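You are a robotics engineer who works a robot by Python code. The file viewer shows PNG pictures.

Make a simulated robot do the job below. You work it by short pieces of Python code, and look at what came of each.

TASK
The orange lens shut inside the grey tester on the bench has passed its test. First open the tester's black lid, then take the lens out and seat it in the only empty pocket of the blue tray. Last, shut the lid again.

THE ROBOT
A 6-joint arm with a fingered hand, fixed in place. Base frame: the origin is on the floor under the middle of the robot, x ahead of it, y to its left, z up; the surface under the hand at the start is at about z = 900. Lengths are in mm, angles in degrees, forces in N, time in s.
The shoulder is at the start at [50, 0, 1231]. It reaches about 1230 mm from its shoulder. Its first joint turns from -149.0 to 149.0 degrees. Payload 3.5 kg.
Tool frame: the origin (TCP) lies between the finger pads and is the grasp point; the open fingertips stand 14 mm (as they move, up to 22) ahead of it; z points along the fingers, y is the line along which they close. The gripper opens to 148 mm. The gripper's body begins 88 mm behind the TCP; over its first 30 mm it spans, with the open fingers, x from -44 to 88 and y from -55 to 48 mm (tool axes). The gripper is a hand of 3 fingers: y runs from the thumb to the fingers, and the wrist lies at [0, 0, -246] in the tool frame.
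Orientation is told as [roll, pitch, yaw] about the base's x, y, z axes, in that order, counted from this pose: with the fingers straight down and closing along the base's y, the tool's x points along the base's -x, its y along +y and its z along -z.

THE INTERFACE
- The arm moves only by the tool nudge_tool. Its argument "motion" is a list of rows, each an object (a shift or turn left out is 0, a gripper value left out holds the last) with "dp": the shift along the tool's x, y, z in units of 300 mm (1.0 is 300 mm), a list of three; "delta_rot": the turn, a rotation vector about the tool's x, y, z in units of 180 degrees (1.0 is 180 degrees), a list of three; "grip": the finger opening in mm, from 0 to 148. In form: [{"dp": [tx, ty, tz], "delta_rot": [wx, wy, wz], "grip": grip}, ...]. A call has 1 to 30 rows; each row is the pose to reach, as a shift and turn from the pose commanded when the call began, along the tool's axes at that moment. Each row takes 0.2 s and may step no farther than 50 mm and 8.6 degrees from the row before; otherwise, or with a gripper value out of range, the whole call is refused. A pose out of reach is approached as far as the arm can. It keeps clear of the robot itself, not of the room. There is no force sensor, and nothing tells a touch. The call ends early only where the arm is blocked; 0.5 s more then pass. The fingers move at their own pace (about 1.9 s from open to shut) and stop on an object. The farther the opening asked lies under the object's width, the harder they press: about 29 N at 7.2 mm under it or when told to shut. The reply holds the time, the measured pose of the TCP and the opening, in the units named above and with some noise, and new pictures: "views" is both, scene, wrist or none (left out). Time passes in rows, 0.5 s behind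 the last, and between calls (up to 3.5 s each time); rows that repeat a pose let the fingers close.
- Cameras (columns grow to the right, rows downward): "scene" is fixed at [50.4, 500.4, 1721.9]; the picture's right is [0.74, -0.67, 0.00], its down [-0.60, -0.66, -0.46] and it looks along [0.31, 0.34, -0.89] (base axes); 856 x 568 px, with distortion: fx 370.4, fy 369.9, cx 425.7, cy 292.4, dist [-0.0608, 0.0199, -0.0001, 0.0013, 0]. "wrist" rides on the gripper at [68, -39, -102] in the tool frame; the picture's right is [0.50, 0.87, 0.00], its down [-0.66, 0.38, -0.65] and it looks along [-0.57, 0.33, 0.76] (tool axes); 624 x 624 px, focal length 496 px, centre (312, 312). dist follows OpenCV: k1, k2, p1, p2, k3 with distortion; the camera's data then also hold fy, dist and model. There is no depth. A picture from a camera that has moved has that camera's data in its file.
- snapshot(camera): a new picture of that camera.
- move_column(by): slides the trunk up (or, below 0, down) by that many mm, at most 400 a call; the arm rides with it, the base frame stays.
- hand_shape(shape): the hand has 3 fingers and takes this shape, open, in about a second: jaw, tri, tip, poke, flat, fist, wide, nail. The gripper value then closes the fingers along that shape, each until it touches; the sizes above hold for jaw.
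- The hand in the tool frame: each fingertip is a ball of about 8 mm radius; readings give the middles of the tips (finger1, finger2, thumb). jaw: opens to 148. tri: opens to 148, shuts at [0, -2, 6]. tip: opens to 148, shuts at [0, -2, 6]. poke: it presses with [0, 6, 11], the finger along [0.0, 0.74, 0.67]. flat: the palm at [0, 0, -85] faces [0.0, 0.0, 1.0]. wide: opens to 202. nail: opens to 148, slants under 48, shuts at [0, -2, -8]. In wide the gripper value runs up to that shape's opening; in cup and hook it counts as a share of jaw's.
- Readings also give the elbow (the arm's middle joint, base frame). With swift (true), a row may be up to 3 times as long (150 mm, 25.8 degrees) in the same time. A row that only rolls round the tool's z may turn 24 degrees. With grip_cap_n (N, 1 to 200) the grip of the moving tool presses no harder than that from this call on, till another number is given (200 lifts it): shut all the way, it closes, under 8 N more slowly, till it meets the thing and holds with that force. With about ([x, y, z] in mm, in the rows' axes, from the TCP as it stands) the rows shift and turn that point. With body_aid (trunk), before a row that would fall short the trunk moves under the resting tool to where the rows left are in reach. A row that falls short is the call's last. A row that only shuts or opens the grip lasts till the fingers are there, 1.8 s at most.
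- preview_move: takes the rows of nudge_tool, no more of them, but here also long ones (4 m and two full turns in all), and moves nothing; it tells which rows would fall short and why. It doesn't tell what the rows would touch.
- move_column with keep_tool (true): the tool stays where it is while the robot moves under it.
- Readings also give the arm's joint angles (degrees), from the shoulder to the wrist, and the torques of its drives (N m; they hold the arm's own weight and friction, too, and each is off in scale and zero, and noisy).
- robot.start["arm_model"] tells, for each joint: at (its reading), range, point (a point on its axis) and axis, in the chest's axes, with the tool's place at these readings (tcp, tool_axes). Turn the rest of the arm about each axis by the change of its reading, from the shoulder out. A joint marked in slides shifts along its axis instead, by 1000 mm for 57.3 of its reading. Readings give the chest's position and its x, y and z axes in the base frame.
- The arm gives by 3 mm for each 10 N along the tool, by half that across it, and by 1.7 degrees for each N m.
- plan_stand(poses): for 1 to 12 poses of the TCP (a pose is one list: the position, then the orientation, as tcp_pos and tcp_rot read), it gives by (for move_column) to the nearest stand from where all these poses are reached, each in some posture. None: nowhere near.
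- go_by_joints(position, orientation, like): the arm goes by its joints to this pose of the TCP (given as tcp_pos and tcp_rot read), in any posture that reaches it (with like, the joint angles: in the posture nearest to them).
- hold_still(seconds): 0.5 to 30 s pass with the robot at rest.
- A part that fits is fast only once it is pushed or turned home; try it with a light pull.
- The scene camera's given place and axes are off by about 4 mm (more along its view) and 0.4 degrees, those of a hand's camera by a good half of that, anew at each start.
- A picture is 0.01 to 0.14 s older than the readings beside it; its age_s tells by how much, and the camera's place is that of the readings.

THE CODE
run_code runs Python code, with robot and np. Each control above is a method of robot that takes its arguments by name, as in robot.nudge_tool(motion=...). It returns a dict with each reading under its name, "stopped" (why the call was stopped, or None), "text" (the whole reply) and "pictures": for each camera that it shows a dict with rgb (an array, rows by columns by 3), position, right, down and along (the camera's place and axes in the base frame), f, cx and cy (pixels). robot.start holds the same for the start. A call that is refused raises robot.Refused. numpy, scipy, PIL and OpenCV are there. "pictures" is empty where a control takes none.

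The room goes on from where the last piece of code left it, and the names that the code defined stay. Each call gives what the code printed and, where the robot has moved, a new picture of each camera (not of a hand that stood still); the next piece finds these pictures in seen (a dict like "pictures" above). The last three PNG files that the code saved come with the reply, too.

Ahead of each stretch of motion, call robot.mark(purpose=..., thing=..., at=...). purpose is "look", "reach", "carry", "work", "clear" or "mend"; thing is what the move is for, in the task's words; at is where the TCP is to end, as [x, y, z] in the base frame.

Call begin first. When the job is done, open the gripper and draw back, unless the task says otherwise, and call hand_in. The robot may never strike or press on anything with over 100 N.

Request:
begin()

```text
The code runs in /workdir/runs/start0.
time: 0.0
tcp_pos: [824.4, 309.3, 984.5]
tcp_rot: [0.0, 0.0, 0.0]
gripper_width: 147.8
shape: jaw
fingertips: [[70.8, 40.8, 5.4], [-70.9, 41.3, 5.8], [0.2, -82.0, 5.9]]
joint angles: [-21.8, 0.0, 10.0, 12.5, 0.0, -90.0, -68.2]
joint torques: [0.08, 0.01, 0.06, -0.03, -0.01, -0.04, 0.0]
elbow: [731.7, 270.8, 1232.4]
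trunk travel left (down, up): [-746.0, 224.0]
chest position: [0.0, -0.6, 1229.9]
chest axes: [[1.0, 0.0, 0.0], [0.0, 1.0, -0.0001], [0.0, 0.0001, 1.0]]
at 0 s; pictures: scene, wrist
```

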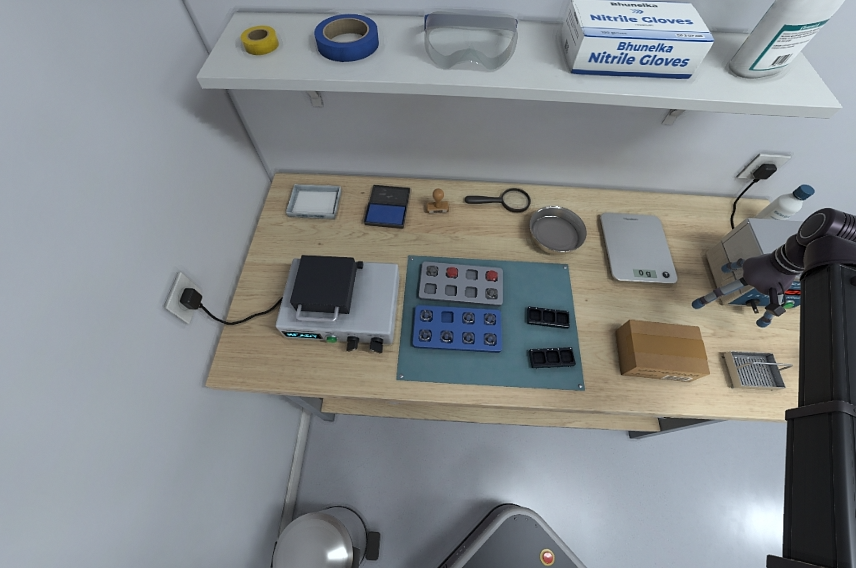

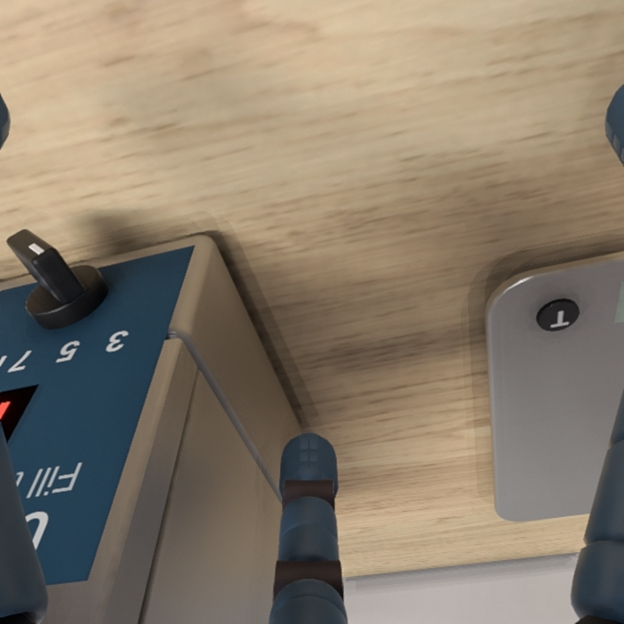

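```python
import numpy as np, cv2, json
from PIL import Image
s=robot.start
print({k:v for k,v in s.items() if k not in('pictures','text')})
for n,p in s['pictures'].items():
    print(n,{k:v for k,v in p.items() if k!='rgb'})
im=s['pictures']['scene']['rgb']
def crop(im,x0,y0,x1,y1,k,name):
    c=cv2.resize(im[y0:y1,x0:x1],None,fx=k,fy=k,interpolation=cv2.INTER_CUBIC)
    Image.fromarray(c).save(name)
crop(im,265,240,415,370,7,'a.png')
crop(im,395,245,595,395,6,'b.png')
```

```text
{'stopped': None, 'time': 0.0, 'tcp_pos': [824.4, 309.3, 984.5], 'tcp_rot': [0.0, 0.0, 0.0], 'gripper_width': 147.8, 'shape': 'jaw', 'fingertips': [[70.8, 40.8, 5.4], [-70.9, 41.3, 5.8], [0.2, -82.0, 5.9]], 'joint angles': [-21.8, 0.0, 10.0, 12.5, 0.0, -90.0, -68.2], 'joint torques': [0.08, 0.01, 0.06, -0.03, -0.01, -0.04, 0.0], 'elbow': [731.7, 270.8, 1232.4], 'trunk travel left (down, up)': [-746.0, 224.0], 'chest position': [0.0, -0.6, 1229.9], 'chest axes': [[1.0, 0.0, 0.0], [0.0, 1.0, -0.0001], [0.0, 0.0001, 1.0]], 'arm_model': {'at': [-21.81, 0.0, 10.03, 12.52, -0.01, -90.0, -68.19], 'range': [[-147.0, 147.0], [0.0, 0.0], [0.0, 16.0], [0.0, 16.0], [-164.0, 164.0], [-115.0, 115.0], [-172.0, 172.0]], 'point': [[50.0, -0.1, -109.9], [50.0, -0.1, 0.1], [509.7, 183.8, 0.1], [731.2, 272.5, 0.1], [731.2, 272.5, 0.1], [824.0, 309.6, 0.1], [824.0, 309.6, -64.9]], 'axis': [[0.0, 0.0001, -1.0], [0.0, 0.0, 0.0], [0.9284, 0.3715, 0.0], [0.9284, 0.3715, 0.0], [0.9284, 0.3715, 0.0], [0.3715, -0.9284, 0.0], [0.0, 0.0, -1.0]], 'slides': [False, False, True, True, False, False, False], 'tcp': [824.0, 309.6, -245.6], 'tool_axes': [[-1.0, 0.0001, 0.0], [0.0001, 1.0, 0.0], [0.0, 0.0, -1.0]]}}
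scene {'position': array([  50.4,  500.4, 1721.9]), 'right': array([ 0.7416, -0.6708,  0.    ]), 'down': array([-0.5958, -0.6586, -0.4596]), 'along': array([ 0.3083,  0.3408, -0.8881]), 'f': 370.4, 'cx': 425.7, 'cy': 292.4, 'fy': 369.9, 'dist': array([-0.0608,  0.0199, -0.0001,  0.0013,  0.    ]), 'model': 'radial', 'age_s': 0.043}
wrist {'position': array([ 756.8,  270.2, 1086.3]), 'right': array([-5.005e-01,  8.657e-01, -6.000e-04]), 'down': array([0.6547, 0.379 , 0.654 ]), 'along': array([ 0.5664,  0.327 , -0.7565]), 'f': 496.4, 'cx': 312.0, 'cy': 312.0, 'age_s': 0.044}
at 0 s; pictures: a.png, b.png
```

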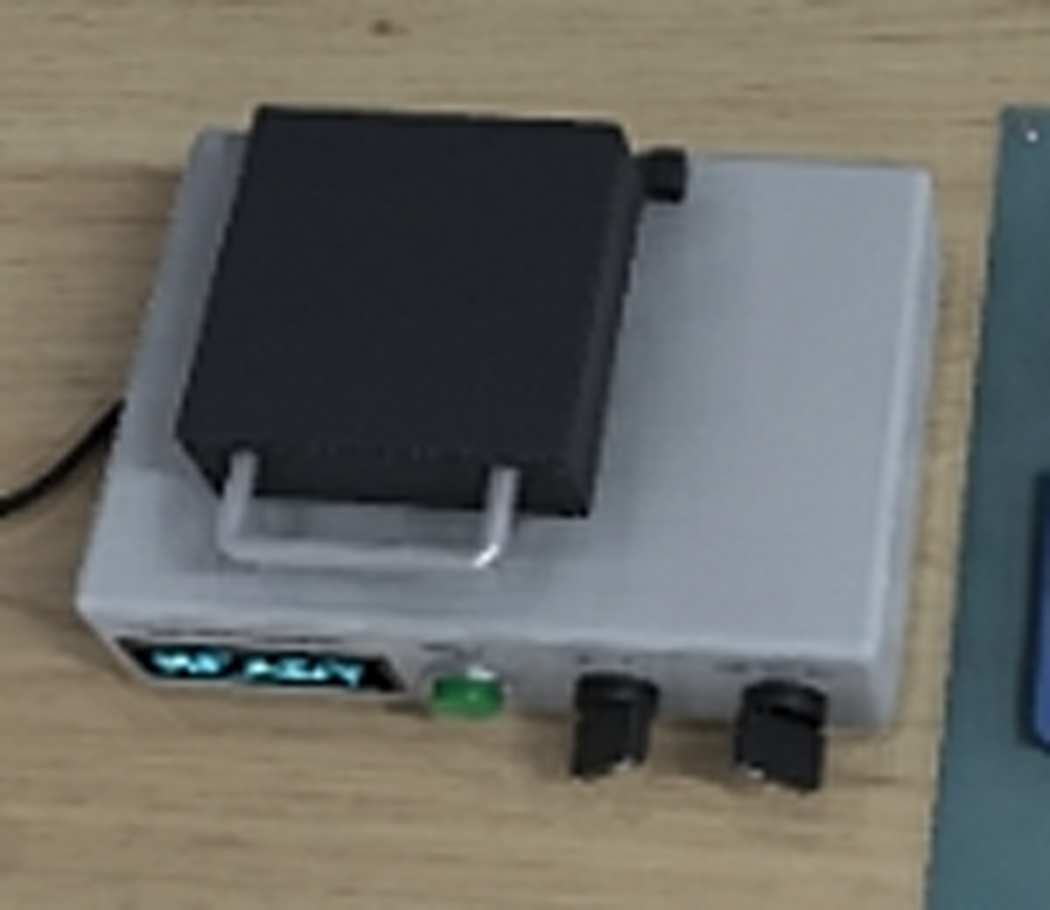

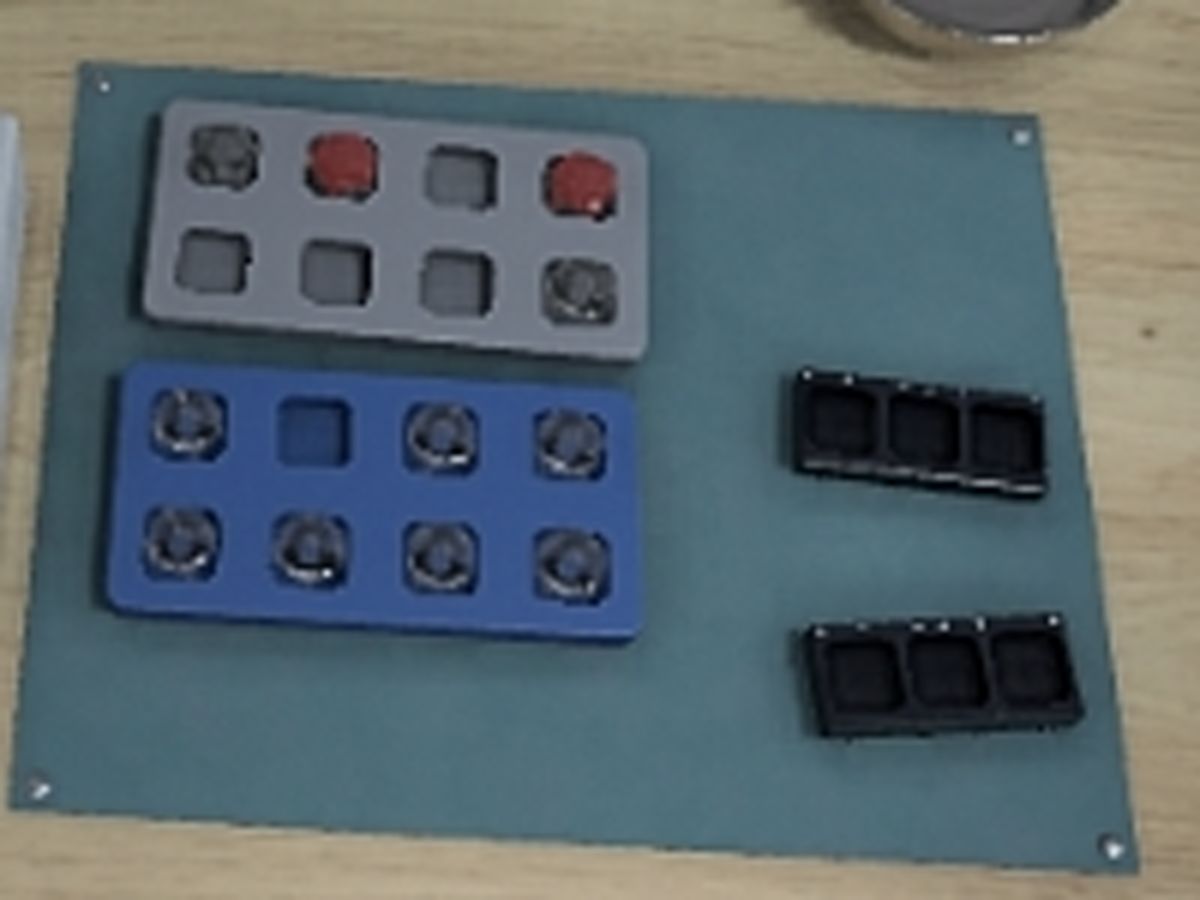

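```python
from scipy.spatial.transform import Rotation as Rot
SC=s['pictures']['scene']
def ray(cam,u,v):
    if 'dist' in cam:
        K=np.array([[cam['f'],0,cam['cx']],[0,cam.get('fy',cam['f']),cam['cy']],[0,0,1]])
        x,y=cv2.undistortPoints(np.array([[[u,v]]],float),K,np.array(cam['dist']))[0,0]
    else:
        x=(u-cam['cx'])/cam['f'];y=(v-cam['cy'])/cam['f']
    d=x*np.array(cam['right'])+y*np.array(cam['down'])+np.array(cam['along'])
    return np.array(cam['position']),d/np.linalg.norm(d)
def onz(cam,u,v,z):
    o,d=ray(cam,u,v);return o+d*(z-o[2])/d[2]
def proj(cam,P):
    P=np.atleast_2d(P)-np.array(cam['position'])
    c=np.stack([P@cam['right'],P@cam['down'],P@cam['along']],1)
    K=np.array([[cam['f'],0,cam['cx']],[0,cam.get('fy',cam['f']),cam['cy']],[0,0,1]])
    return cv2.projectPoints(c,np.zeros(3),np.zeros(3),K,np.array(cam.get('dist',np.zeros(5)),float))[0][:,0]
np.set_printoptions(precision=1,suppress=True)
A=lambda x,y:(265+(x+.5)/7-.5,240+(y+.5)/7-.5)
B=lambda x,y:(395+(x+.5)/6-.5,245+(y+.5)/6-.5)
for n,uv,z in [('table FL',(206,386),900),('table BL',(275,174),900),('table FR',(785,420),900),('table BR',(735,197),900),
 ('mat FL',B(10,806),900),('mat FR',B(1138,872),900),('mat BL',B(80,62),900),('mat BR',B(1038,116),900),
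 ('pocket',B(315,431),915),('tester bot FR',A(890,730),900),('tester top FR',A(875,655),950),('tester top FL',A(78,603),950),('tester top BR',A(932,172),950),('tester top BL',A(200,130),950),
 ('lid BL',A(258,106),990),('lid BR',A(620,125),990),('lid FL',A(178,436),990),('lid FR',A(568,462),990),('lid FRb',A(590,517),950),('h L',A(230,548),975),('h R',A(492,560),975),('hinge',A(665,175),960)]:
    print(n,onz(SC,*uv,z))
print(s['text'])
for dz in (-0.1,0.1,0.3,0.6):
    r=robot.preview_move(motion=[{'dp':[0,0,-dz]}]);print(dz,r['text'])
```

```text
table FL [-192.4  972.1  900. ]
table BL [ 267.6 1427.2  900. ]
table FR [708.   52.8 900. ]
table BR [1239.8  433.2  900. ]
mat FL [140.5 698.2 900. ]
mat FR [433. 398. 900.]
mat BL [375.7 930.  900. ]
mat BR [668.2 628.7 900. ]
pocket [325.  728.3 915. ]
tester bot FR [186.  768.6 900. ]
tester top FR [190.3 774.8 950. ]
tester top FL [  9.  961.6 950. ]
tester top BR [319.9 900.3 950. ]
tester top BL [ 138.1 1089.2  950. ]
lid BL [ 153.6 1053.5  990. ]
lid BR [240.2 964.2 990. ]
lid FL [ 65.6 965.5 990. ]
lid FR [152.6 874.8 990. ]
lid FRb [151.6 874.3 950. ]
h L [ 56.8 930.2 975. ]
h R [116.5 871.  975. ]
hinge [247.2 956.2 960. ]
time: 0.0
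tcp_pos: [824.4, 309.3, 984.5]
tcp_rot: [0.0, 0.0, 0.0]
gripper_width: 147.8
shape: jaw
fingertips: [[70.8, 40.8, 5.4], [-70.9, 41.3, 5.8], [0.2, -82.0, 5.9]]
joint angles: [-21.8, 0.0, 10.0, 12.5, 0.0, -90.0, -68.2]
joint torques: [0.08, 0.01, 0.06, -0.03, -0.01, -0.04, 0.0]
elbow: [731.7, 270.8, 1232.4]
trunk travel left (down, up): [-746.0, 224.0]
chest position: [0.0, -0.6, 1229.9]
chest axes: [[1.0, 0.0, 0.0], [0.0, 1.0, -0.0001], [0.0, 0.0001, 1.0]]
-0.1 would fall short: row 1 (row 1: the arm can't take that pose from this posture; short by 30.0 mm and 0.0 degrees; no clear posture reaches the last pose from here; with body_aid the robot looks for a place from which the rows are in reach)
fingertips at the last pose, as now bent (base frame): [[753.0, 351.0, 949.0], [895.0, 351.0, 949.0], [824.0, 228.0, 949.0]]
0.1 would fall short: row 1 (row 1: the arm can't take that pose from this posture; short by 30.0 mm and 0.0 degrees; no clear posture reaches the last pose from here; with body_aid the robot looks for a place from which the rows are in reach)
fingertips at the last pose, as now bent (base frame): [[753.0, 351.0, 1009.0], [895.0, 351.0, 1009.0], [824.0, 228.0, 1009.0]]
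0.3 would fall short: row 1 (row 1: the arm can't take that pose from this posture; short by 91.0 mm and 0.0 degrees; no clear posture reaches the last pose from here; with body_aid the robot looks for a place from which the rows are in reach)
fingertips at the last pose, as now bent (base frame): [[753.0, 351.0, 1069.0], [895.0, 351.0, 1069.0], [824.0, 228.0, 1069.0]]
0.6 would fall short: row 1 (row 1: the arm can't take that pose from this posture; short by 181.0 mm and 0.0 degrees; no clear posture reaches the last pose from here; with body_aid the robot looks for a place from which the rows are in reach)
fingertips at the last pose, as now bent (base frame): [[753.0, 351.0, 1159.0], [895.0, 351.0, 1159.0], [824.0, 228.0, 1159.0]]
at 0 s; pictures: scene, wrist
```

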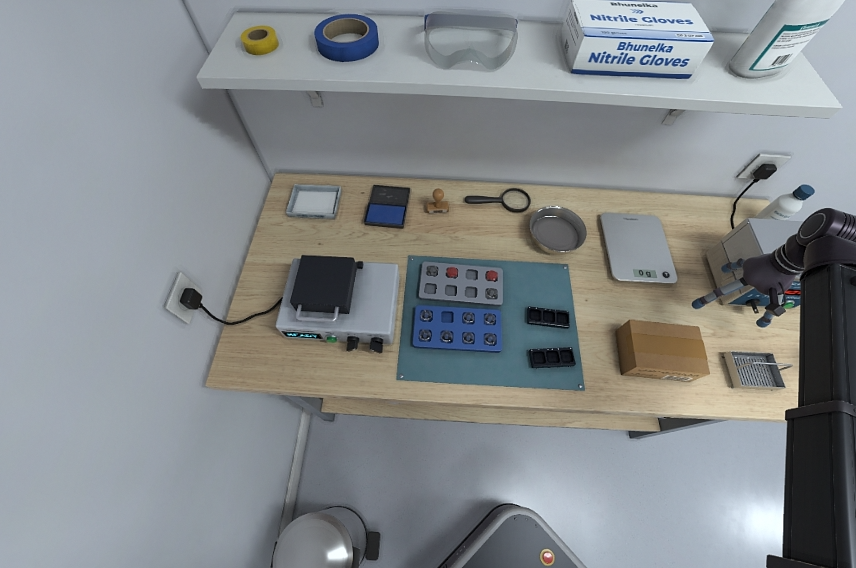

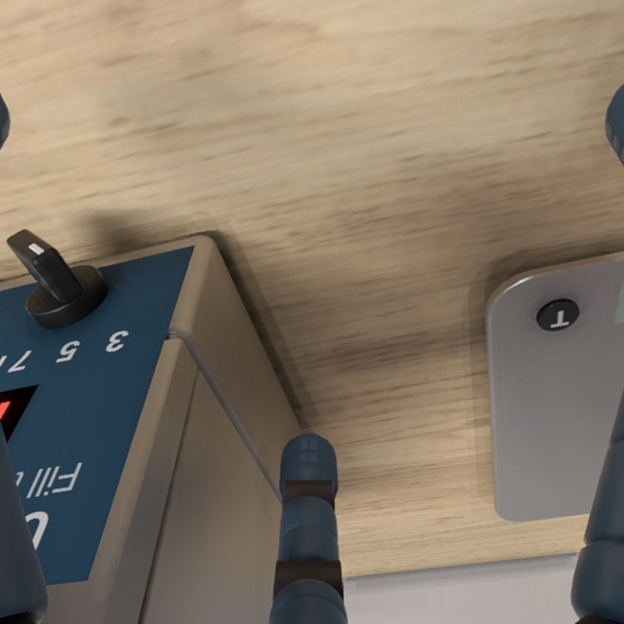

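```python
for dz in (1,2,3,5,8,12,20,-3,-5,-12):
    r=robot.preview_move(motion=[{'dp':[0,0,-dz/300]}]);print(dz,r['text'].split('\n')[0])
print(r.keys())
print(robot.plan_stand(poses=[[153,965,980,0,0,0]])['text'])
print(robot.plan_stand(poses=[[153,965,980,0,0,0],[153,965,1000,0,0,0]])['text'])
print(robot.plan_stand(poses=[[153,965,980,0,0,0],[153,965,1040,0,0,0]])['text'])
print([m for m in dir(robot) if not m.startswith('_')])
ims=[robot.snapshot(camera='scene')['pictures']['scene']['rgb'].astype(float) for i in range(8)]
avg0=np.mean(ims,0).clip(0,255).astype(np.uint8)
g=((avg0/255.)**0.6*255).astype(np.uint8)
crop(g,265,240,415,370,7,'a.png')
crop(g,405,255,515,360,9,'b.png')
crop(avg0,600,140,856,420,4,'c.png')
```

```text
1 every row is in reach
2 every row is in reach
3 would fall short: row 1 (row 1: the arm can't take that pose from this posture; short by 3.0 mm and 0.0 degrees; no clear posture reaches the last pose from here; with body_aid the robot looks for a place from which the rows are in reach)
5 would fall short: row 1 (row 1: the arm can't take that pose from this posture; short by 5.0 mm and 0.0 degrees; no clear posture reaches the last pose from here; with body_aid the robot looks for a place from which the rows are in reach)
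8 would fall short: row 1 (row 1: the arm can't take that pose from this posture; short by 8.0 mm and 0.0 degrees; no clear posture reaches the last pose from here; it does with the tool turned by [-15.0, 0.0, 0.0] degrees about the base axes; with body_aid the robot looks for a place from which the rows are in reach)
12 would fall short: row 1 (row 1: the arm can't take that pose from this posture; short by 12.0 mm and 0.0 degrees; no clear posture reaches the last pose from here; with body_aid the robot looks for a place from which the rows are in reach)
20 would fall short: row 1 (row 1: the arm can't take that pose from this posture; short by 20.0 mm and 0.0 degrees; no clear posture reaches the last pose from here; with body_aid the robot looks for a place from which the rows are in reach)
-3 every row is in reach
-5 would fall short: row 1 (row 1: the arm can't take that pose from this posture; short by 5.0 mm and 0.0 degrees; no clear posture reaches the last pose from here; with body_aid the robot looks for a place from which the rows are in reach)
-12 would fall short: row 1 (row 1: the arm can't take that pose from this posture; short by 12.0 mm and 0.0 degrees; no clear posture reaches the last pose from here; with body_aid the robot looks for a place from which the rows are in reach)
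dict_keys(['stopped', 'text', 'would fall short', 'fingertips at the last pose, as now bent (base frame)', 'pictures'])
by: None
by: None
by: None
['Refused', 'start']
at 0 s; pictures: scene, wrist, a.png, b.png, c.png
```

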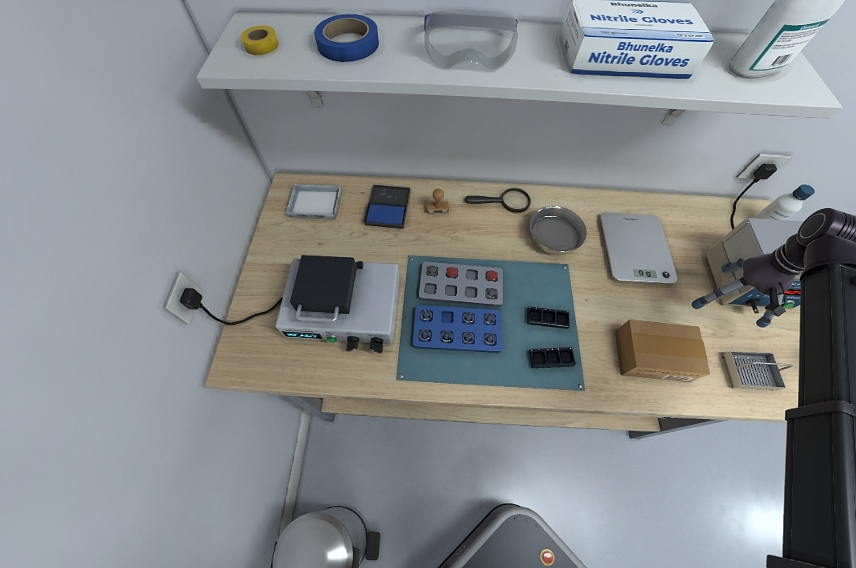

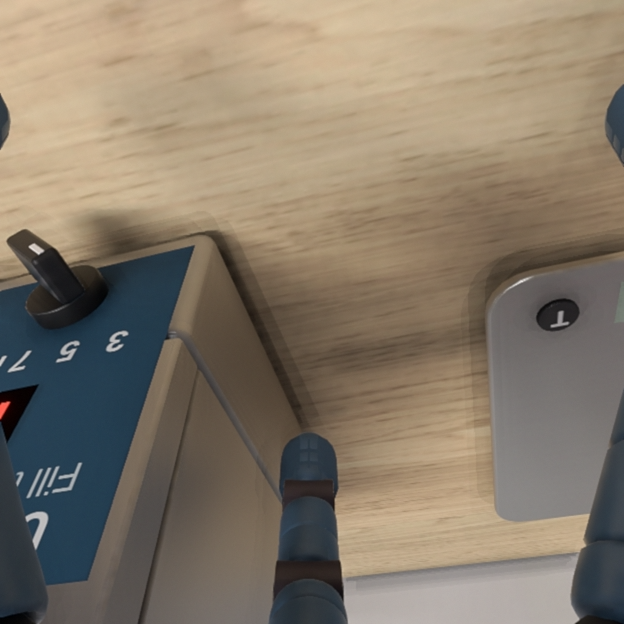

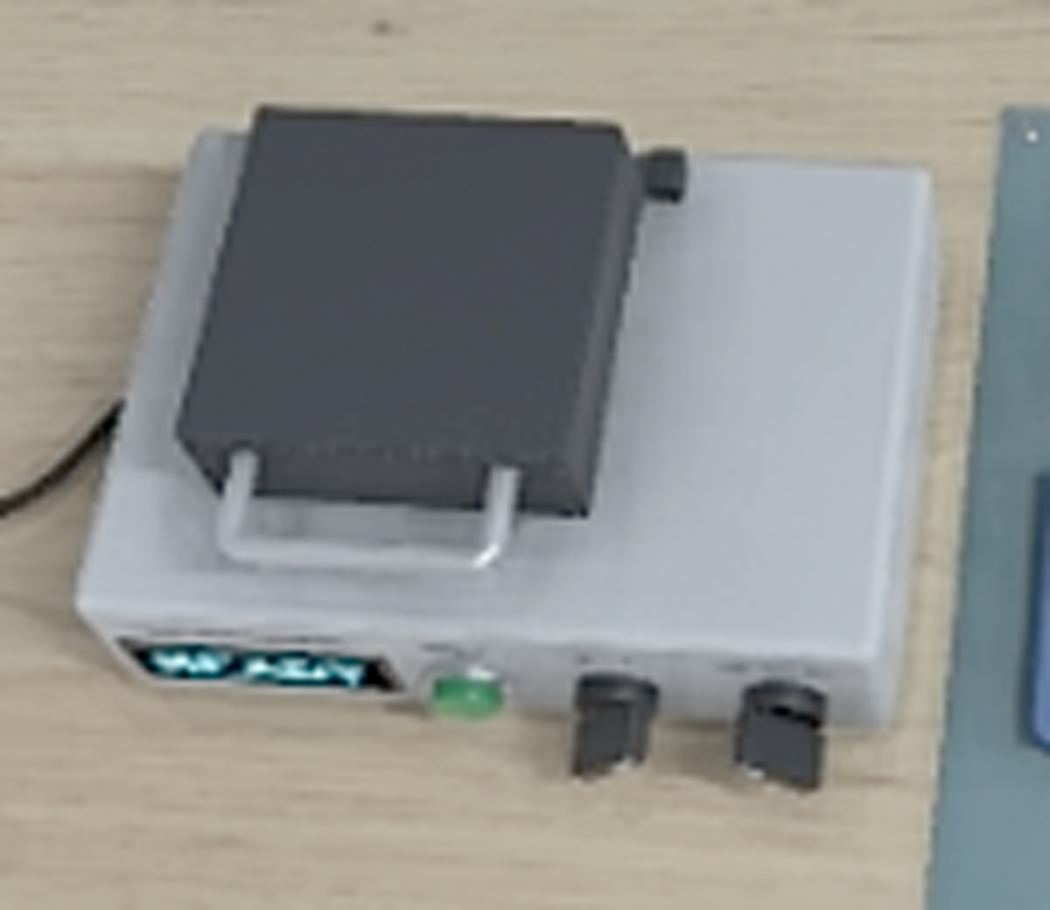

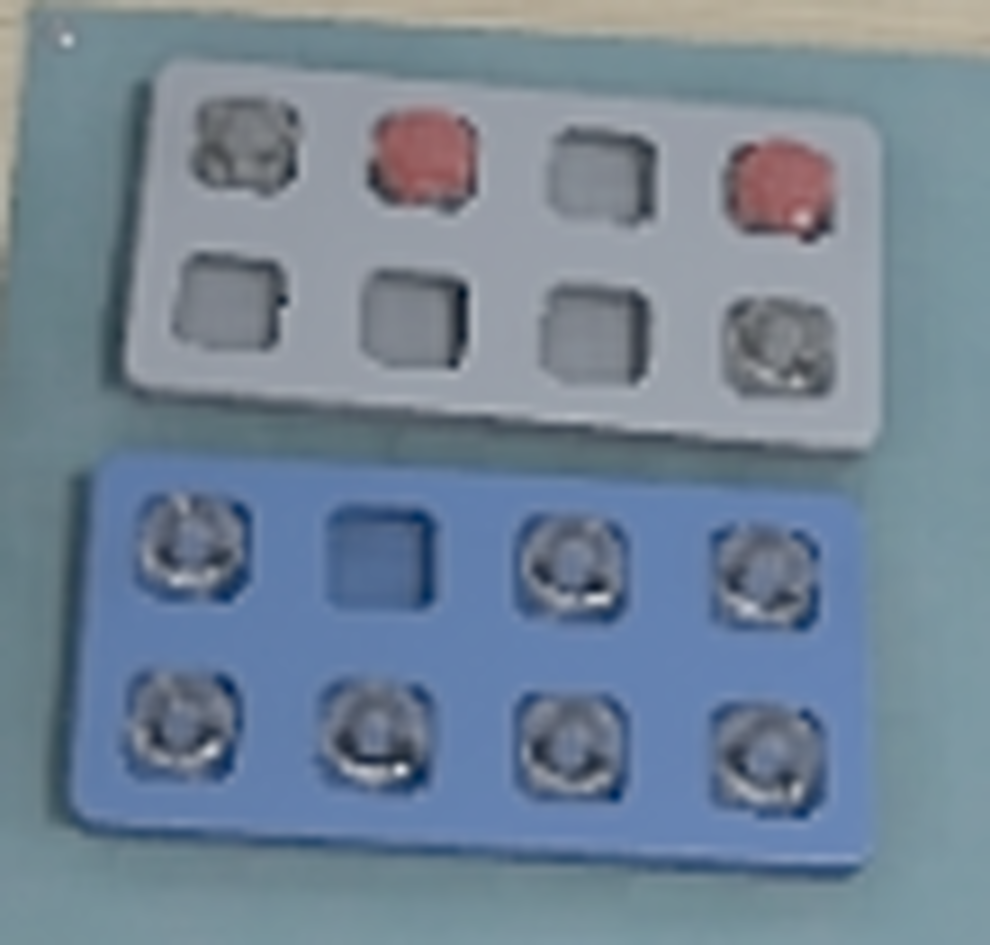

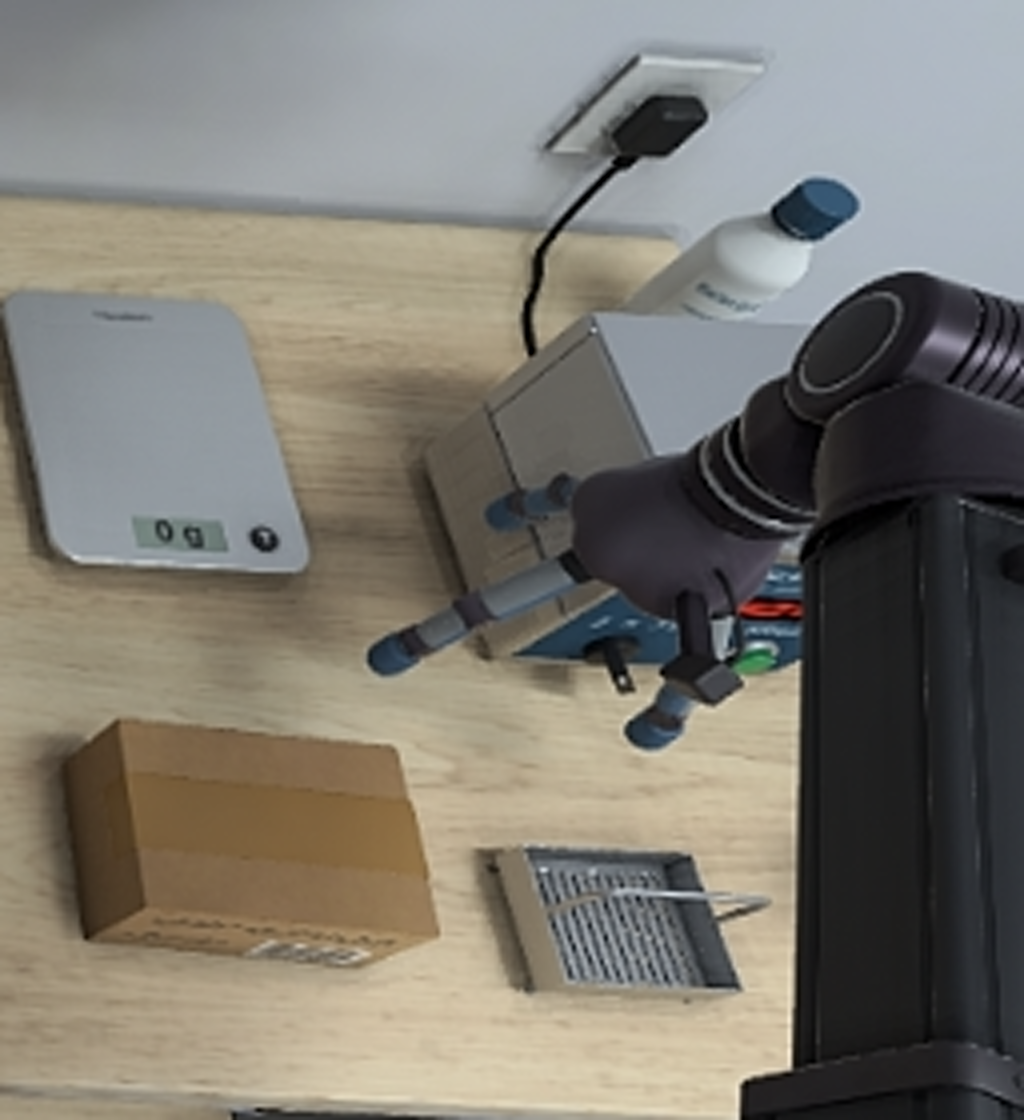

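```python
R0=np.diag([-1.,1,-1])
def Rof(rpy): return Rot.from_euler('xyz',rpy,degrees=True).as_matrix()@R0
def rpyof(R): return Rot.from_matrix(R@R0.T).as_euler('xyz',degrees=True)
cmdP=np.array([824.0,309.6,984.4]);cmdR=Rof([0,0,0])
def row(P,R,grip=None,P0=None,R_0=None):
    P0=cmdP if P0 is None else P0; R_0=cmdR if R_0 is None else R_0
    d={'dp':list(map(float,R_0.T@(np.array(P)-P0)/300)),'delta_rot':list(map(float,Rot.from_matrix(R_0.T@R).as_rotvec()/np.pi))}
    if grip is not None:d['grip']=float(grip)
    return d
for r_ in (900,950,970,990,1000,1010,1030):
    a=np.radians(84)
    P=[50+r_*np.cos(a),r_*np.sin(a),984.4]
    print(r_,robot.preview_move(motion=[row([500,600,984.4],Rof([0,0,20])),row(P,Rof([0,0,45]))])['text'].split('\n')[0])
for p in ([153,965,984.4,0,0,0],[153,900,984.4,0,0,0],[325,728,984.4,0,0,0],[325,728,930,0,0,0],[325,728,1034.4,0,0,0],[824,309,1034.4,0,0,0],[824,309,984.4,0,0,0]):
    print(p,robot.plan_stand(poses=[p])['text'])
# shelf estimate
for z in (1250,1300,1350,1400):
    print(z,onz(SC,197,79,z),onz(SC,841,108,z),onz(SC,235,12,z))
```

```text
900 would fall short: row 2 (row 2: the arm can't take that pose from this posture; short by 150.0 mm and 9.0 degrees; another posture of the arm reaches the last pose; with body_aid the robot looks for a place from which the rows are in reach)
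950 would fall short: row 2 (row 2: the arm can't take that pose from this posture; short by 173.0 mm and 9.0 degrees; another posture of the arm reaches the last pose; with body_aid the robot looks for a place from which the rows are in reach)
970 would fall short: row 2 (row 2: the arm can't take that pose from this posture; short by 195.0 mm and 10.0 degrees; another posture of the arm reaches the last pose; with body_aid the robot looks for a place from which the rows are in reach)
990 would fall short: row 2 (row 2: the arm can't take that pose from this posture; short by 200.0 mm and 10.0 degrees; no clear posture reaches the last pose from here; with body_aid the robot looks for a place from which the rows are in reach)
1000 would fall short: row 2 (row 2: the arm can't take that pose from this posture; short by 215.0 mm and 10.0 degrees; no clear posture reaches the last pose from here; with body_aid the robot looks for a place from which the rows are in reach)
1010 would fall short: row 2 (row 2: the arm can't take that pose from this posture; short by 218.0 mm and 10.0 degrees; no clear posture reaches the last pose from here; with body_aid the robot looks for a place from which the rows are in reach)
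1030 would fall short: row 2 (row 2: the arm can't take that pose from this posture; short by 224.0 mm and 10.0 degrees; no clear posture reaches the last pose from here; with body_aid the robot looks for a place from which the rows are in reach)
[153, 965, 984.4, 0, 0, 0] by: None
[153, 900, 984.4, 0, 0, 0] by: 0.0
[325, 728, 984.4, 0, 0, 0] by: 0.0
[325, 728, 930, 0, 0, 0] by: None
[325, 728, 1034.4, 0, 0, 0] by: None
[824, 309, 1034.4, 0, 0, 0] by: None
[824, 309, 984.4, 0, 0, 0] by: 0.0
1250 [ 195.9 1397.9 1250. ] [1131.2  427.2 1250. ] [ 391.9 1598.  1250. ]
1300 [ 180.5 1302.8 1300. ] [1016.7  434.9 1300. ] [ 355.7 1481.7 1300. ]
1350 [ 165.1 1207.7 1350. ] [ 902.2  442.7 1350. ] [ 319.6 1365.4 1350. ]
1400 [ 149.6 1112.6 1400. ] [ 787.6  450.4 1400. ] [ 283.4 1249.1 1400. ]
at 0 s; pictures: scene, wrist
```

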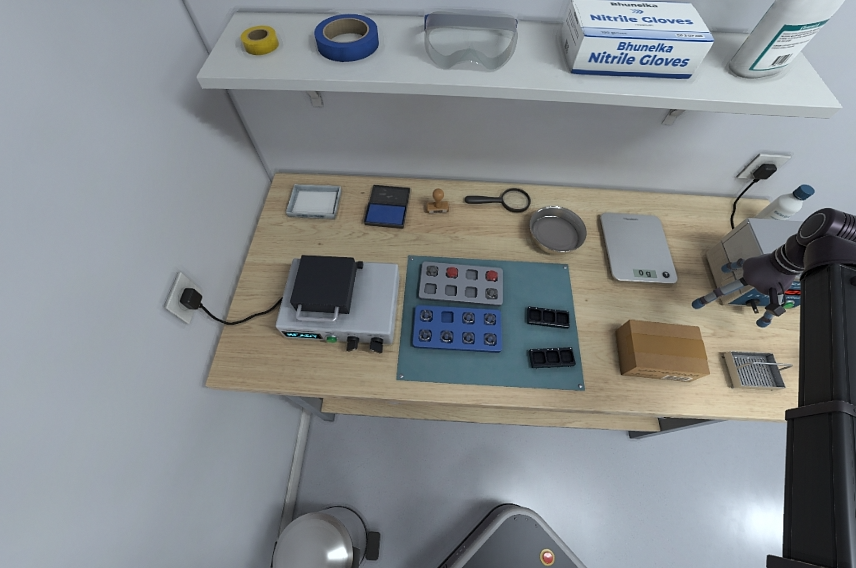

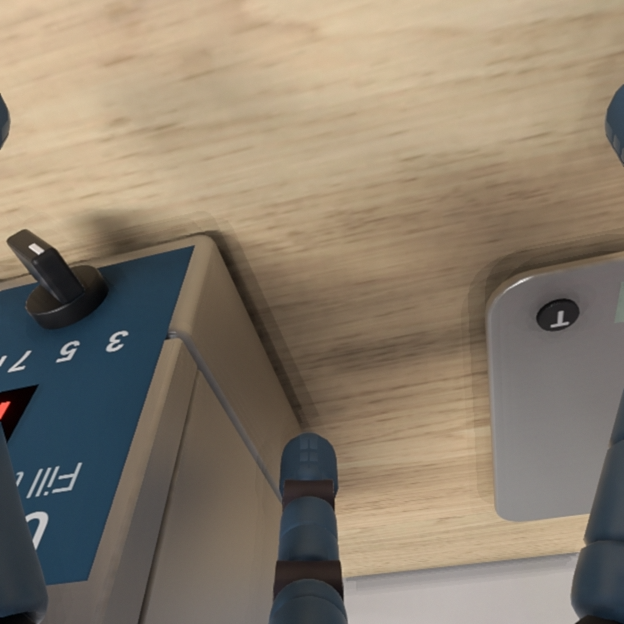

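```python
def polar(r,a,z): return np.array([50+r*np.cos(np.radians(a)),r*np.sin(np.radians(a)),z])
for r_ in (833,900,950,970,980,990,1000):
    rows=[row(polar(833.6+(r_-833.6)*t,21.8+(84-21.8)*t,984.4),Rof([0,0,45*t])) for t in np.linspace(0,1,29)[1:]]
    print(r_,robot.preview_move(motion=rows)['text'].split('\n')[0])
for r_ in (833,900,950,970,980,990,1000):
    rows=[row(polar(833.6+(r_-833.6)*t,21.8,984.4),Rof([0,0,0])) for t in np.linspace(0,1,29)[1:]]
    print(r_,robot.preview_move(motion=rows)['text'].split('\n')[0])
```

```text
833 every row is in reach
900 every row is in reach
950 every row is in reach
970 every row is in reach
980 every row is in reach
990 every row is in reach
1000 would fall short: row 27, 28 (row 27: joint 2, 3 at its end (1 is at the shoulder); short by 10.0 mm and 0.0 degrees; no clear posture reaches the last pose from here; with body_aid the robot looks for a place from which the rows are in reach)
833 every row is in reach
900 every row is in reach
950 every row is in reach
970 every row is in reach
980 every row is in reach
990 every row is in reach
1000 would fall short: row 28 (row 28: joint 2, 3 at its end (1 is at the shoulder); short by 7.0 mm and 0.0 degrees; no clear posture reaches the last pose from here; with body_aid the robot looks for a place from which the rows are in reach)
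at 0 s; pictures: scene, wrist
```

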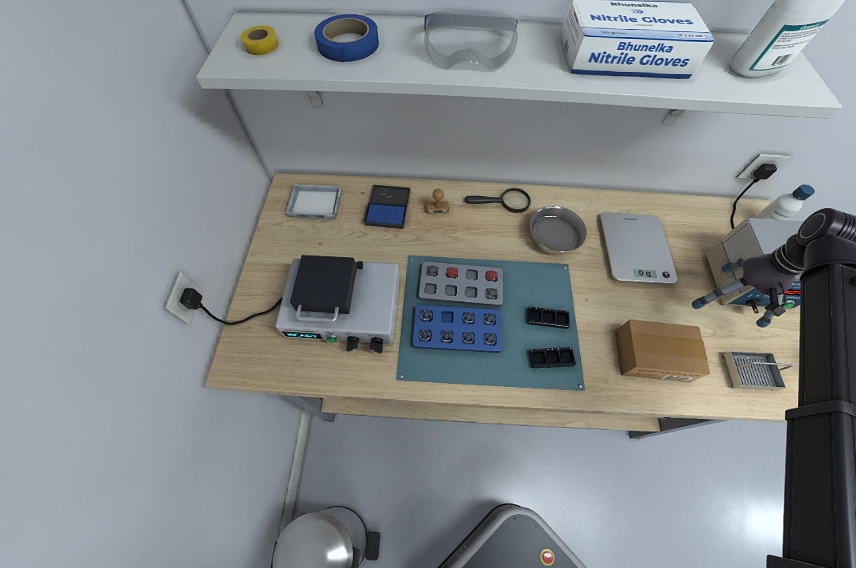

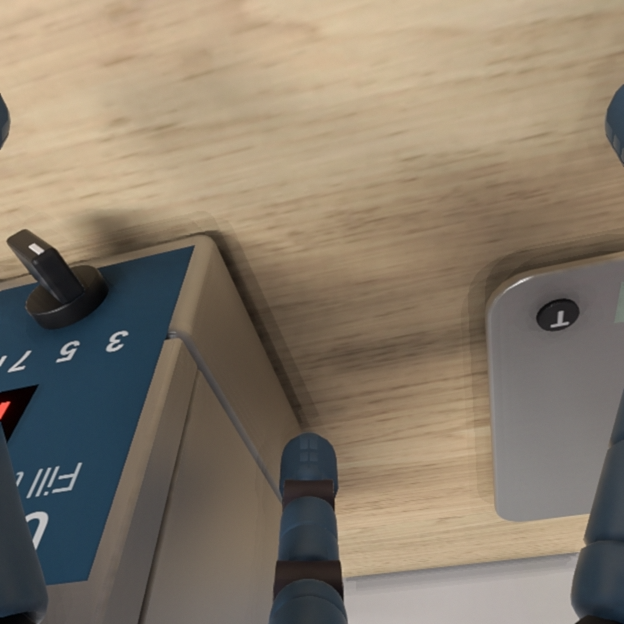

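```python
LT=245.7
ez=np.array([0,0,1.])
def frame(deg):
    a=np.radians(deg);return np.array([np.cos(a),np.sin(a),0]),np.array([np.sin(a),-np.cos(a),0])
eu,er=frame(44.2)
def Rt(alpha,yaw,axis=None):
    return Rot.from_rotvec((er if axis is None else axis)*np.radians(alpha)).as_matrix()@Rof([0,0,yaw])
am=s['arm_model']
def fk(q):
    Rm=np.eye(3);t=np.zeros(3)
    for i in range(7):
        d=q[i]-am['at'][i];ax=np.array(am['axis'][i]);p=np.array(am['point'][i])
        if am['slides'][i]: Ri=np.eye(3);ti=ax*d*1000/57.3
        else: Ri=Rot.from_rotvec(ax*np.radians(d)).as_matrix();ti=p-Ri@p
        t=Rm@ti+t;Rm=Rm@Ri
    return Rm@np.array(am['tcp'])+t,Rm@np.array(am['tool_axes']).T
from scipy.optimize import least_squares
def ik(P,R,q0):
    W=np.array(P)-LT*R[:,2]
    def mk(x): return [x[0],0,x[1]/2,x[1]/2,x[2],x[3],x[4]]
    def f(x):
        p,r=fk(mk(x));return np.r_[(p-P)[:2],200*Rot.from_matrix(r.T@R).as_rotvec()]
    x=least_squares(f,[q0[0],q0[2]+q0[3],q0[4],q0[5],q0[6]]).x
    return np.array(mk(x)),np.hypot(W[0]-50,W[1]),W[2]
H=np.array([197.,1010,960]);Bar=np.array([86.,899,980])
q=[-87,0,10,10,0,-90,-138]
zw=980+LT*np.cos(np.radians(25))
for th in range(0,121,15):
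    b=H+Rot.from_rotvec(-er*np.radians(th)).apply(Bar-H)
    al=np.degrees(np.arccos((zw-b[2])/LT))
    q,r_,_=ik(b,Rt(al,134.2),q)
    print(th,b,round(al),q,round(r_))
for n,uv,z in [('box',(629,320),980),('box',(699,326),980),('box',(709,373),980),('box',(636,366),980),('box bot',(621,375),900),('clean bot',(706,253),900),('clean top',(748,218),1040),('clean bot f',(722,305),900),('bowl',(557,228),945)]:
    print(n,onz(SC,*uv,z))
```

```text
0 [ 86. 899. 980.] 25 [ -92.7    0.    11.1   11.1  -19.2  -73.7 -128.8] 828
15 [  93.5  906.3 1019.9] 42 [ -95.4    0.    10.2   10.2  -35.   -65.2 -120.9] 795
30 [ 108.2  920.6 1055.8] 53 [ -96.     0.    10.    10.   -46.5  -60.3 -115.2] 788
45 [ 129.1  940.9 1085.1] 61 [ -95.5    0.    10.1   10.1  -55.1  -56.7 -111. ] 794
60 [ 154.7  965.8 1105.9] 67 [ -94.     0.    10.6   10.6  -60.7  -53.7 -108.4] 810
75 [ 183.3  993.6 1116.8] 70 [ -92.2    0.    11.3   11.3  -63.3  -51.2 -107.5] 834
90 [ 212.9 1022.4 1117. ] 70 [ -90.1    0.    12.1   12.1  -62.6  -49.3 -108.7] 862
105 [ 241.5 1050.2 1106.4] 67 [ -88.1    0.    13.    13.   -58.5  -48.5 -112.1] 893
120 [ 267.2 1075.2 1085.9] 62 [ -86.2    0.    13.9   13.9  -51.1  -49.1 -117.9] 927
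box [594.1 433.7 980. ]
box [699.3 318.1 980. ]
box [618.  249.4 980. ]
box [516.2 364.  980. ]
box bot [522.7 361.  900. ]
clean bot [982.6 393.7 900. ]
clean top [ 997.3  391.9 1040. ]
clean bot f [866.8 286.8 900. ]
bowl [702.5 709.  945. ]
at 0 s; pictures: none, as the robot has not moved
```

```python
ZW=1230.0   # commanded wrist height
cmdP=np.array([824.0,309.6,ZW-LT]);cmdR=Rof([0,0,0]);cmdG=148.
LOG=[]
def show(r):
    print('t',r['time'],'stop',r['stopped'],'tcp',r['tcp_pos'],r['tcp_rot'],'g',r['gripper_width'],'chest',r['chest position'][2])
    print('  cmd',cmdP,rpyof(cmdR),'q',r['joint angles'],'tq',r['joint torques'],'tips',r['fingertips'])
def col(by):
    global ZW,cmdP
    r=robot.move_column(by=float(by));ZW+=by;cmdP=cmdP+[0,0,by];show(r);LOG.append(r);return r
def at(xy,R): return np.array([xy[0],xy[1],ZW+LT*R[2,2]])
def rows_of(poses):
    rows=[row(P,R,g) for P,R,g in poses]
    pp,pr=cmdP,cmdR;md=ma=0
    for P,R,g in poses:
        md=max(md,np.linalg.norm(P-pp));ma=max(ma,np.degrees(Rot.from_matrix(pr.T@R).magnitude()));pp,pr=P,R
    return rows,md,ma
def prev(poses):
    rows,md,ma=rows_of(poses);print(len(rows),'rows, max step',round(md,1),round(ma,1),robot.preview_move(motion=rows)['text'].split('\n')[0])
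def go(poses,**kw):
    global cmdP,cmdR,cmdG
    rows,md,ma=rows_of(poses)
    r=robot.nudge_tool(motion=rows,**kw)
    cmdP,cmdR=np.array(poses[-1][0]),poses[-1][1]
    if poses[-1][2] is not None:cmdG=poses[-1][2]
    show(r);LOG.append(r)
    if r['stopped'] or 'short' in r['text']:print(r['text'])
    return r
def ease(n,k=0.25):
    t=np.linspace(0,1,n+1)[1:];v=1/(1-k)
    return np.where(t<k,v*t*t/(2*k),np.where(t>1-k,1-v*(1-t)**2/(2*k),v*(t-k/2)))
PICS={}
def grab(name,cam='wrist',n=4):
    ps=[robot.snapshot(camera=cam)['pictures'][cam] for i in range(n)]
    p=dict(ps[-1]);p['rgb']=np.mean([q['rgb'] for q in ps],0).round().astype(np.uint8)
    for k in('position','right','down','along'):p[k]=np.mean([q[k] for q in ps],0)
    p['cmdP']=cmdP.copy();p['cmdR']=cmdR.copy();p['read']=LOG[-1] if LOG else None
    PICS[name]=p;return p
S0=dict(SC);S0['rgb']=avg0;PICS['S0']=S0
robot.mark(purpose='reach',thing="the tester's black lid",at=[86,899,980])
col(70)
p0=cmdP[:2].copy();p1=np.array([440,655.])
poses=[]
for t in ease(21,0.18):
    R=Rt(25*t,134.2*t);poses.append((at(p0+(p1-p0)*t,R),R,148-(148-40)*min(1,t*1.5)))
prev(poses)
r=go(poses)
grab('W1');grab('S1','scene')
```

```text
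t 1.4 stop None tcp [824.7, 310.1, 1056.6] [0.0, 0.0, 0.0] g 147.8 chest 1300.1
  cmd [ 824.   309.6 1054.3] [0. 0. 0.] q [-21.8, 0.0, 10.0, 12.5, 0.0, -90.0, -68.2] tq [-0.05, 0.0, 0.06, 0.05, -0.01, -0.03, 0.0] tips [[70.8, 40.8, 5.4], [-70.9, 41.3, 5.8], [0.2, -82.0, 5.9]]
21 rows, max step 30.1 7.9 every row is in reach
t 6.2 stop None tcp [440.2, 656.0, 1077.9] [-24.9, 0.2, 134.3] g 39.4 chest 1299.8
  cmd [ 440.   655.  1077.3] [-25.    0.  134.2] q [-61.6, 0.0, 5.3, 7.5, -8.0, -66.4, -161.0] tq [0.41, 0.01, 0.27, 0.44, -0.07, 0.28, -0.01] tips [[24.7, 14.3, 6.6], [-23.8, 14.5, 6.1], [0.0, -28.8, 6.0]]
at 6 s; pictures: scene, wrist
```

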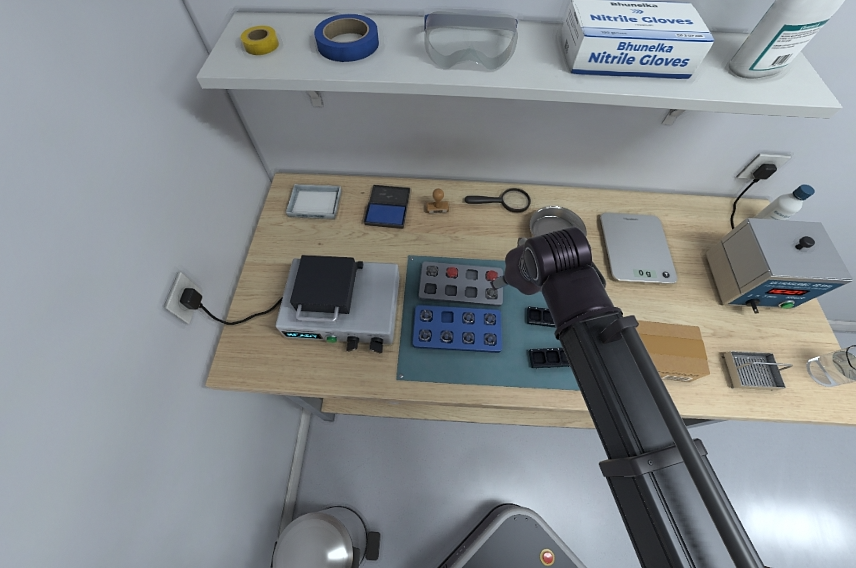

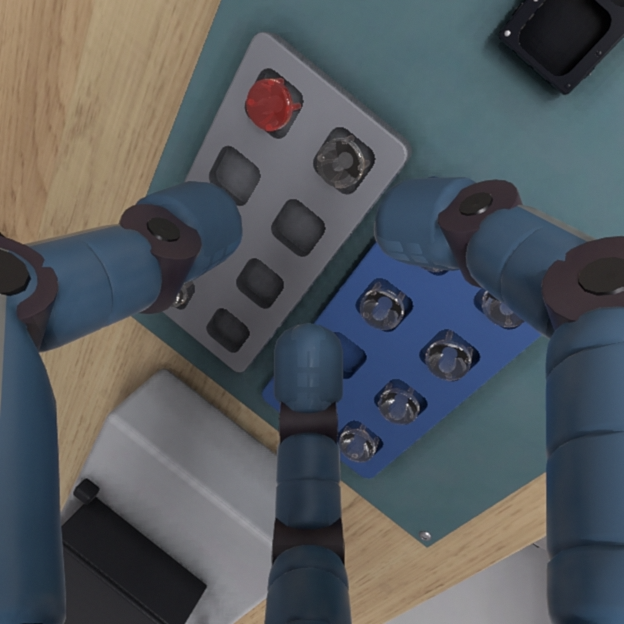

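```python
W1=PICS['W1'];print({k:v for k,v in W1.items() if k not in('rgb','read')})
Rm=Rof(LOG[-1]['tcp_rot']);Pm=np.array(LOG[-1]['tcp_pos'])
np.set_printoptions(precision=3)
WT={'position':Rm.T@(W1['position']-Pm),'right':Rm.T@W1['right'],'down':Rm.T@W1['down'],'along':Rm.T@W1['along'],'f':W1['f'],'cx':312.,'cy':312.}
print(WT);np.set_printoptions(precision=1)
print(proj(WT,np.array(LOG[-1]['fingertips'])))
def onplane(cam,u,v,n,c):
    o,d=ray(cam,u,v);n=np.array(n,float);return o+d*(c-o@n)/(d@n)
for uv in [(163,229),(5,272),(215,212)]:
    print('thumb',onplane(WT,*uv,[1,0,0],9),onplane(WT,*uv,[1,0,0],0))
n1=np.array([0.5,-0.866,0]);r1=np.array([.866,.5,0])
for uv in [(475,204),(605,277)]:
    p=onplane(WT,*uv,n1,9);print('f1',p@r1,p[2])
def tri(obs):
    M=np.zeros((3,3));b=np.zeros(3);rs=[]
    for cam,(u,v) in obs:
        o,d=ray(cam,u,v);Q=np.eye(3)-np.outer(d,d);M+=Q;b+=Q@o;rs.append((o,Q))
    X=np.linalg.solve(M,b);return X,[round(float(np.linalg.norm(Q@(X-o))),1) for o,Q in rs]
print('mat stud',tri([(S0,B(39,790)),(W1,(425,536))]))
print('mat corner',tri([(S0,B(10,806)),(W1,(427,547))]))
print('hinge',tri([(S0,A(668,175)),(W1,(87,490))]))
print('grey pocket',tri([(S0,B(457,282)),(W1,(298,227))]))
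crop(W1['rgb'],40,340,300,624,4,'a.png')
crop(W1['rgb'],250,230,550,490,4,'b.png')
```

```text
{'position': array([ 482.2,  603.2, 1186. ]), 'right': array([-0.2, -0.9, -0.4]), 'down': array([-0.9,  0. ,  0.4]), 'along': array([-0.4,  0.4, -0.8]), 'f': 496.4, 'cx': 312.0, 'cy': 312.0, 'age_s': 0.049, 'cmdP': array([ 440. ,  655. , 1077.3]), 'cmdR': array([[ 0.7, -0.6,  0.3],
       [-0.7, -0.6,  0.3],
       [-0. , -0.4, -0.9]])}
{'position': array([  67.499,  -39.232, -100.709]), 'right': array([0.499, 0.867, 0.001]), 'down': array([-0.655,  0.378, -0.654]), 'along': array([-0.567,  0.326,  0.756]), 'f': 496.4, 'cx': 312.0, 'cy': 312.0}
[[413.4 223.3]
 [315.5 345.8]
 [212.3 224.1]]
thumb [  9.  -39.  -17.4] [  0.  -38.9  -4.5]
thumb [  9.  -56.3 -43.2] [  0.  -58.9 -34.4]
thumb [  9.  -30.4  -3.2] [  0.  -29.   11.8]
f1 42.665328464093164 -10.964834559355651
f1 53.90782079467561 -42.913269037490025
mat stud (array([152. , 694.7, 903.4]), [0.1, 0.1])
mat corner (array([139.9, 695.9, 903.7]), [1.4, 1.4])
hinge (array([241.3, 940.4, 984.6]), [0.5, 0.5])
grey pocket (array([415.2, 738.2, 912.5]), [0.0, 0.0])
at 6 s; pictures: a.png, b.png
```

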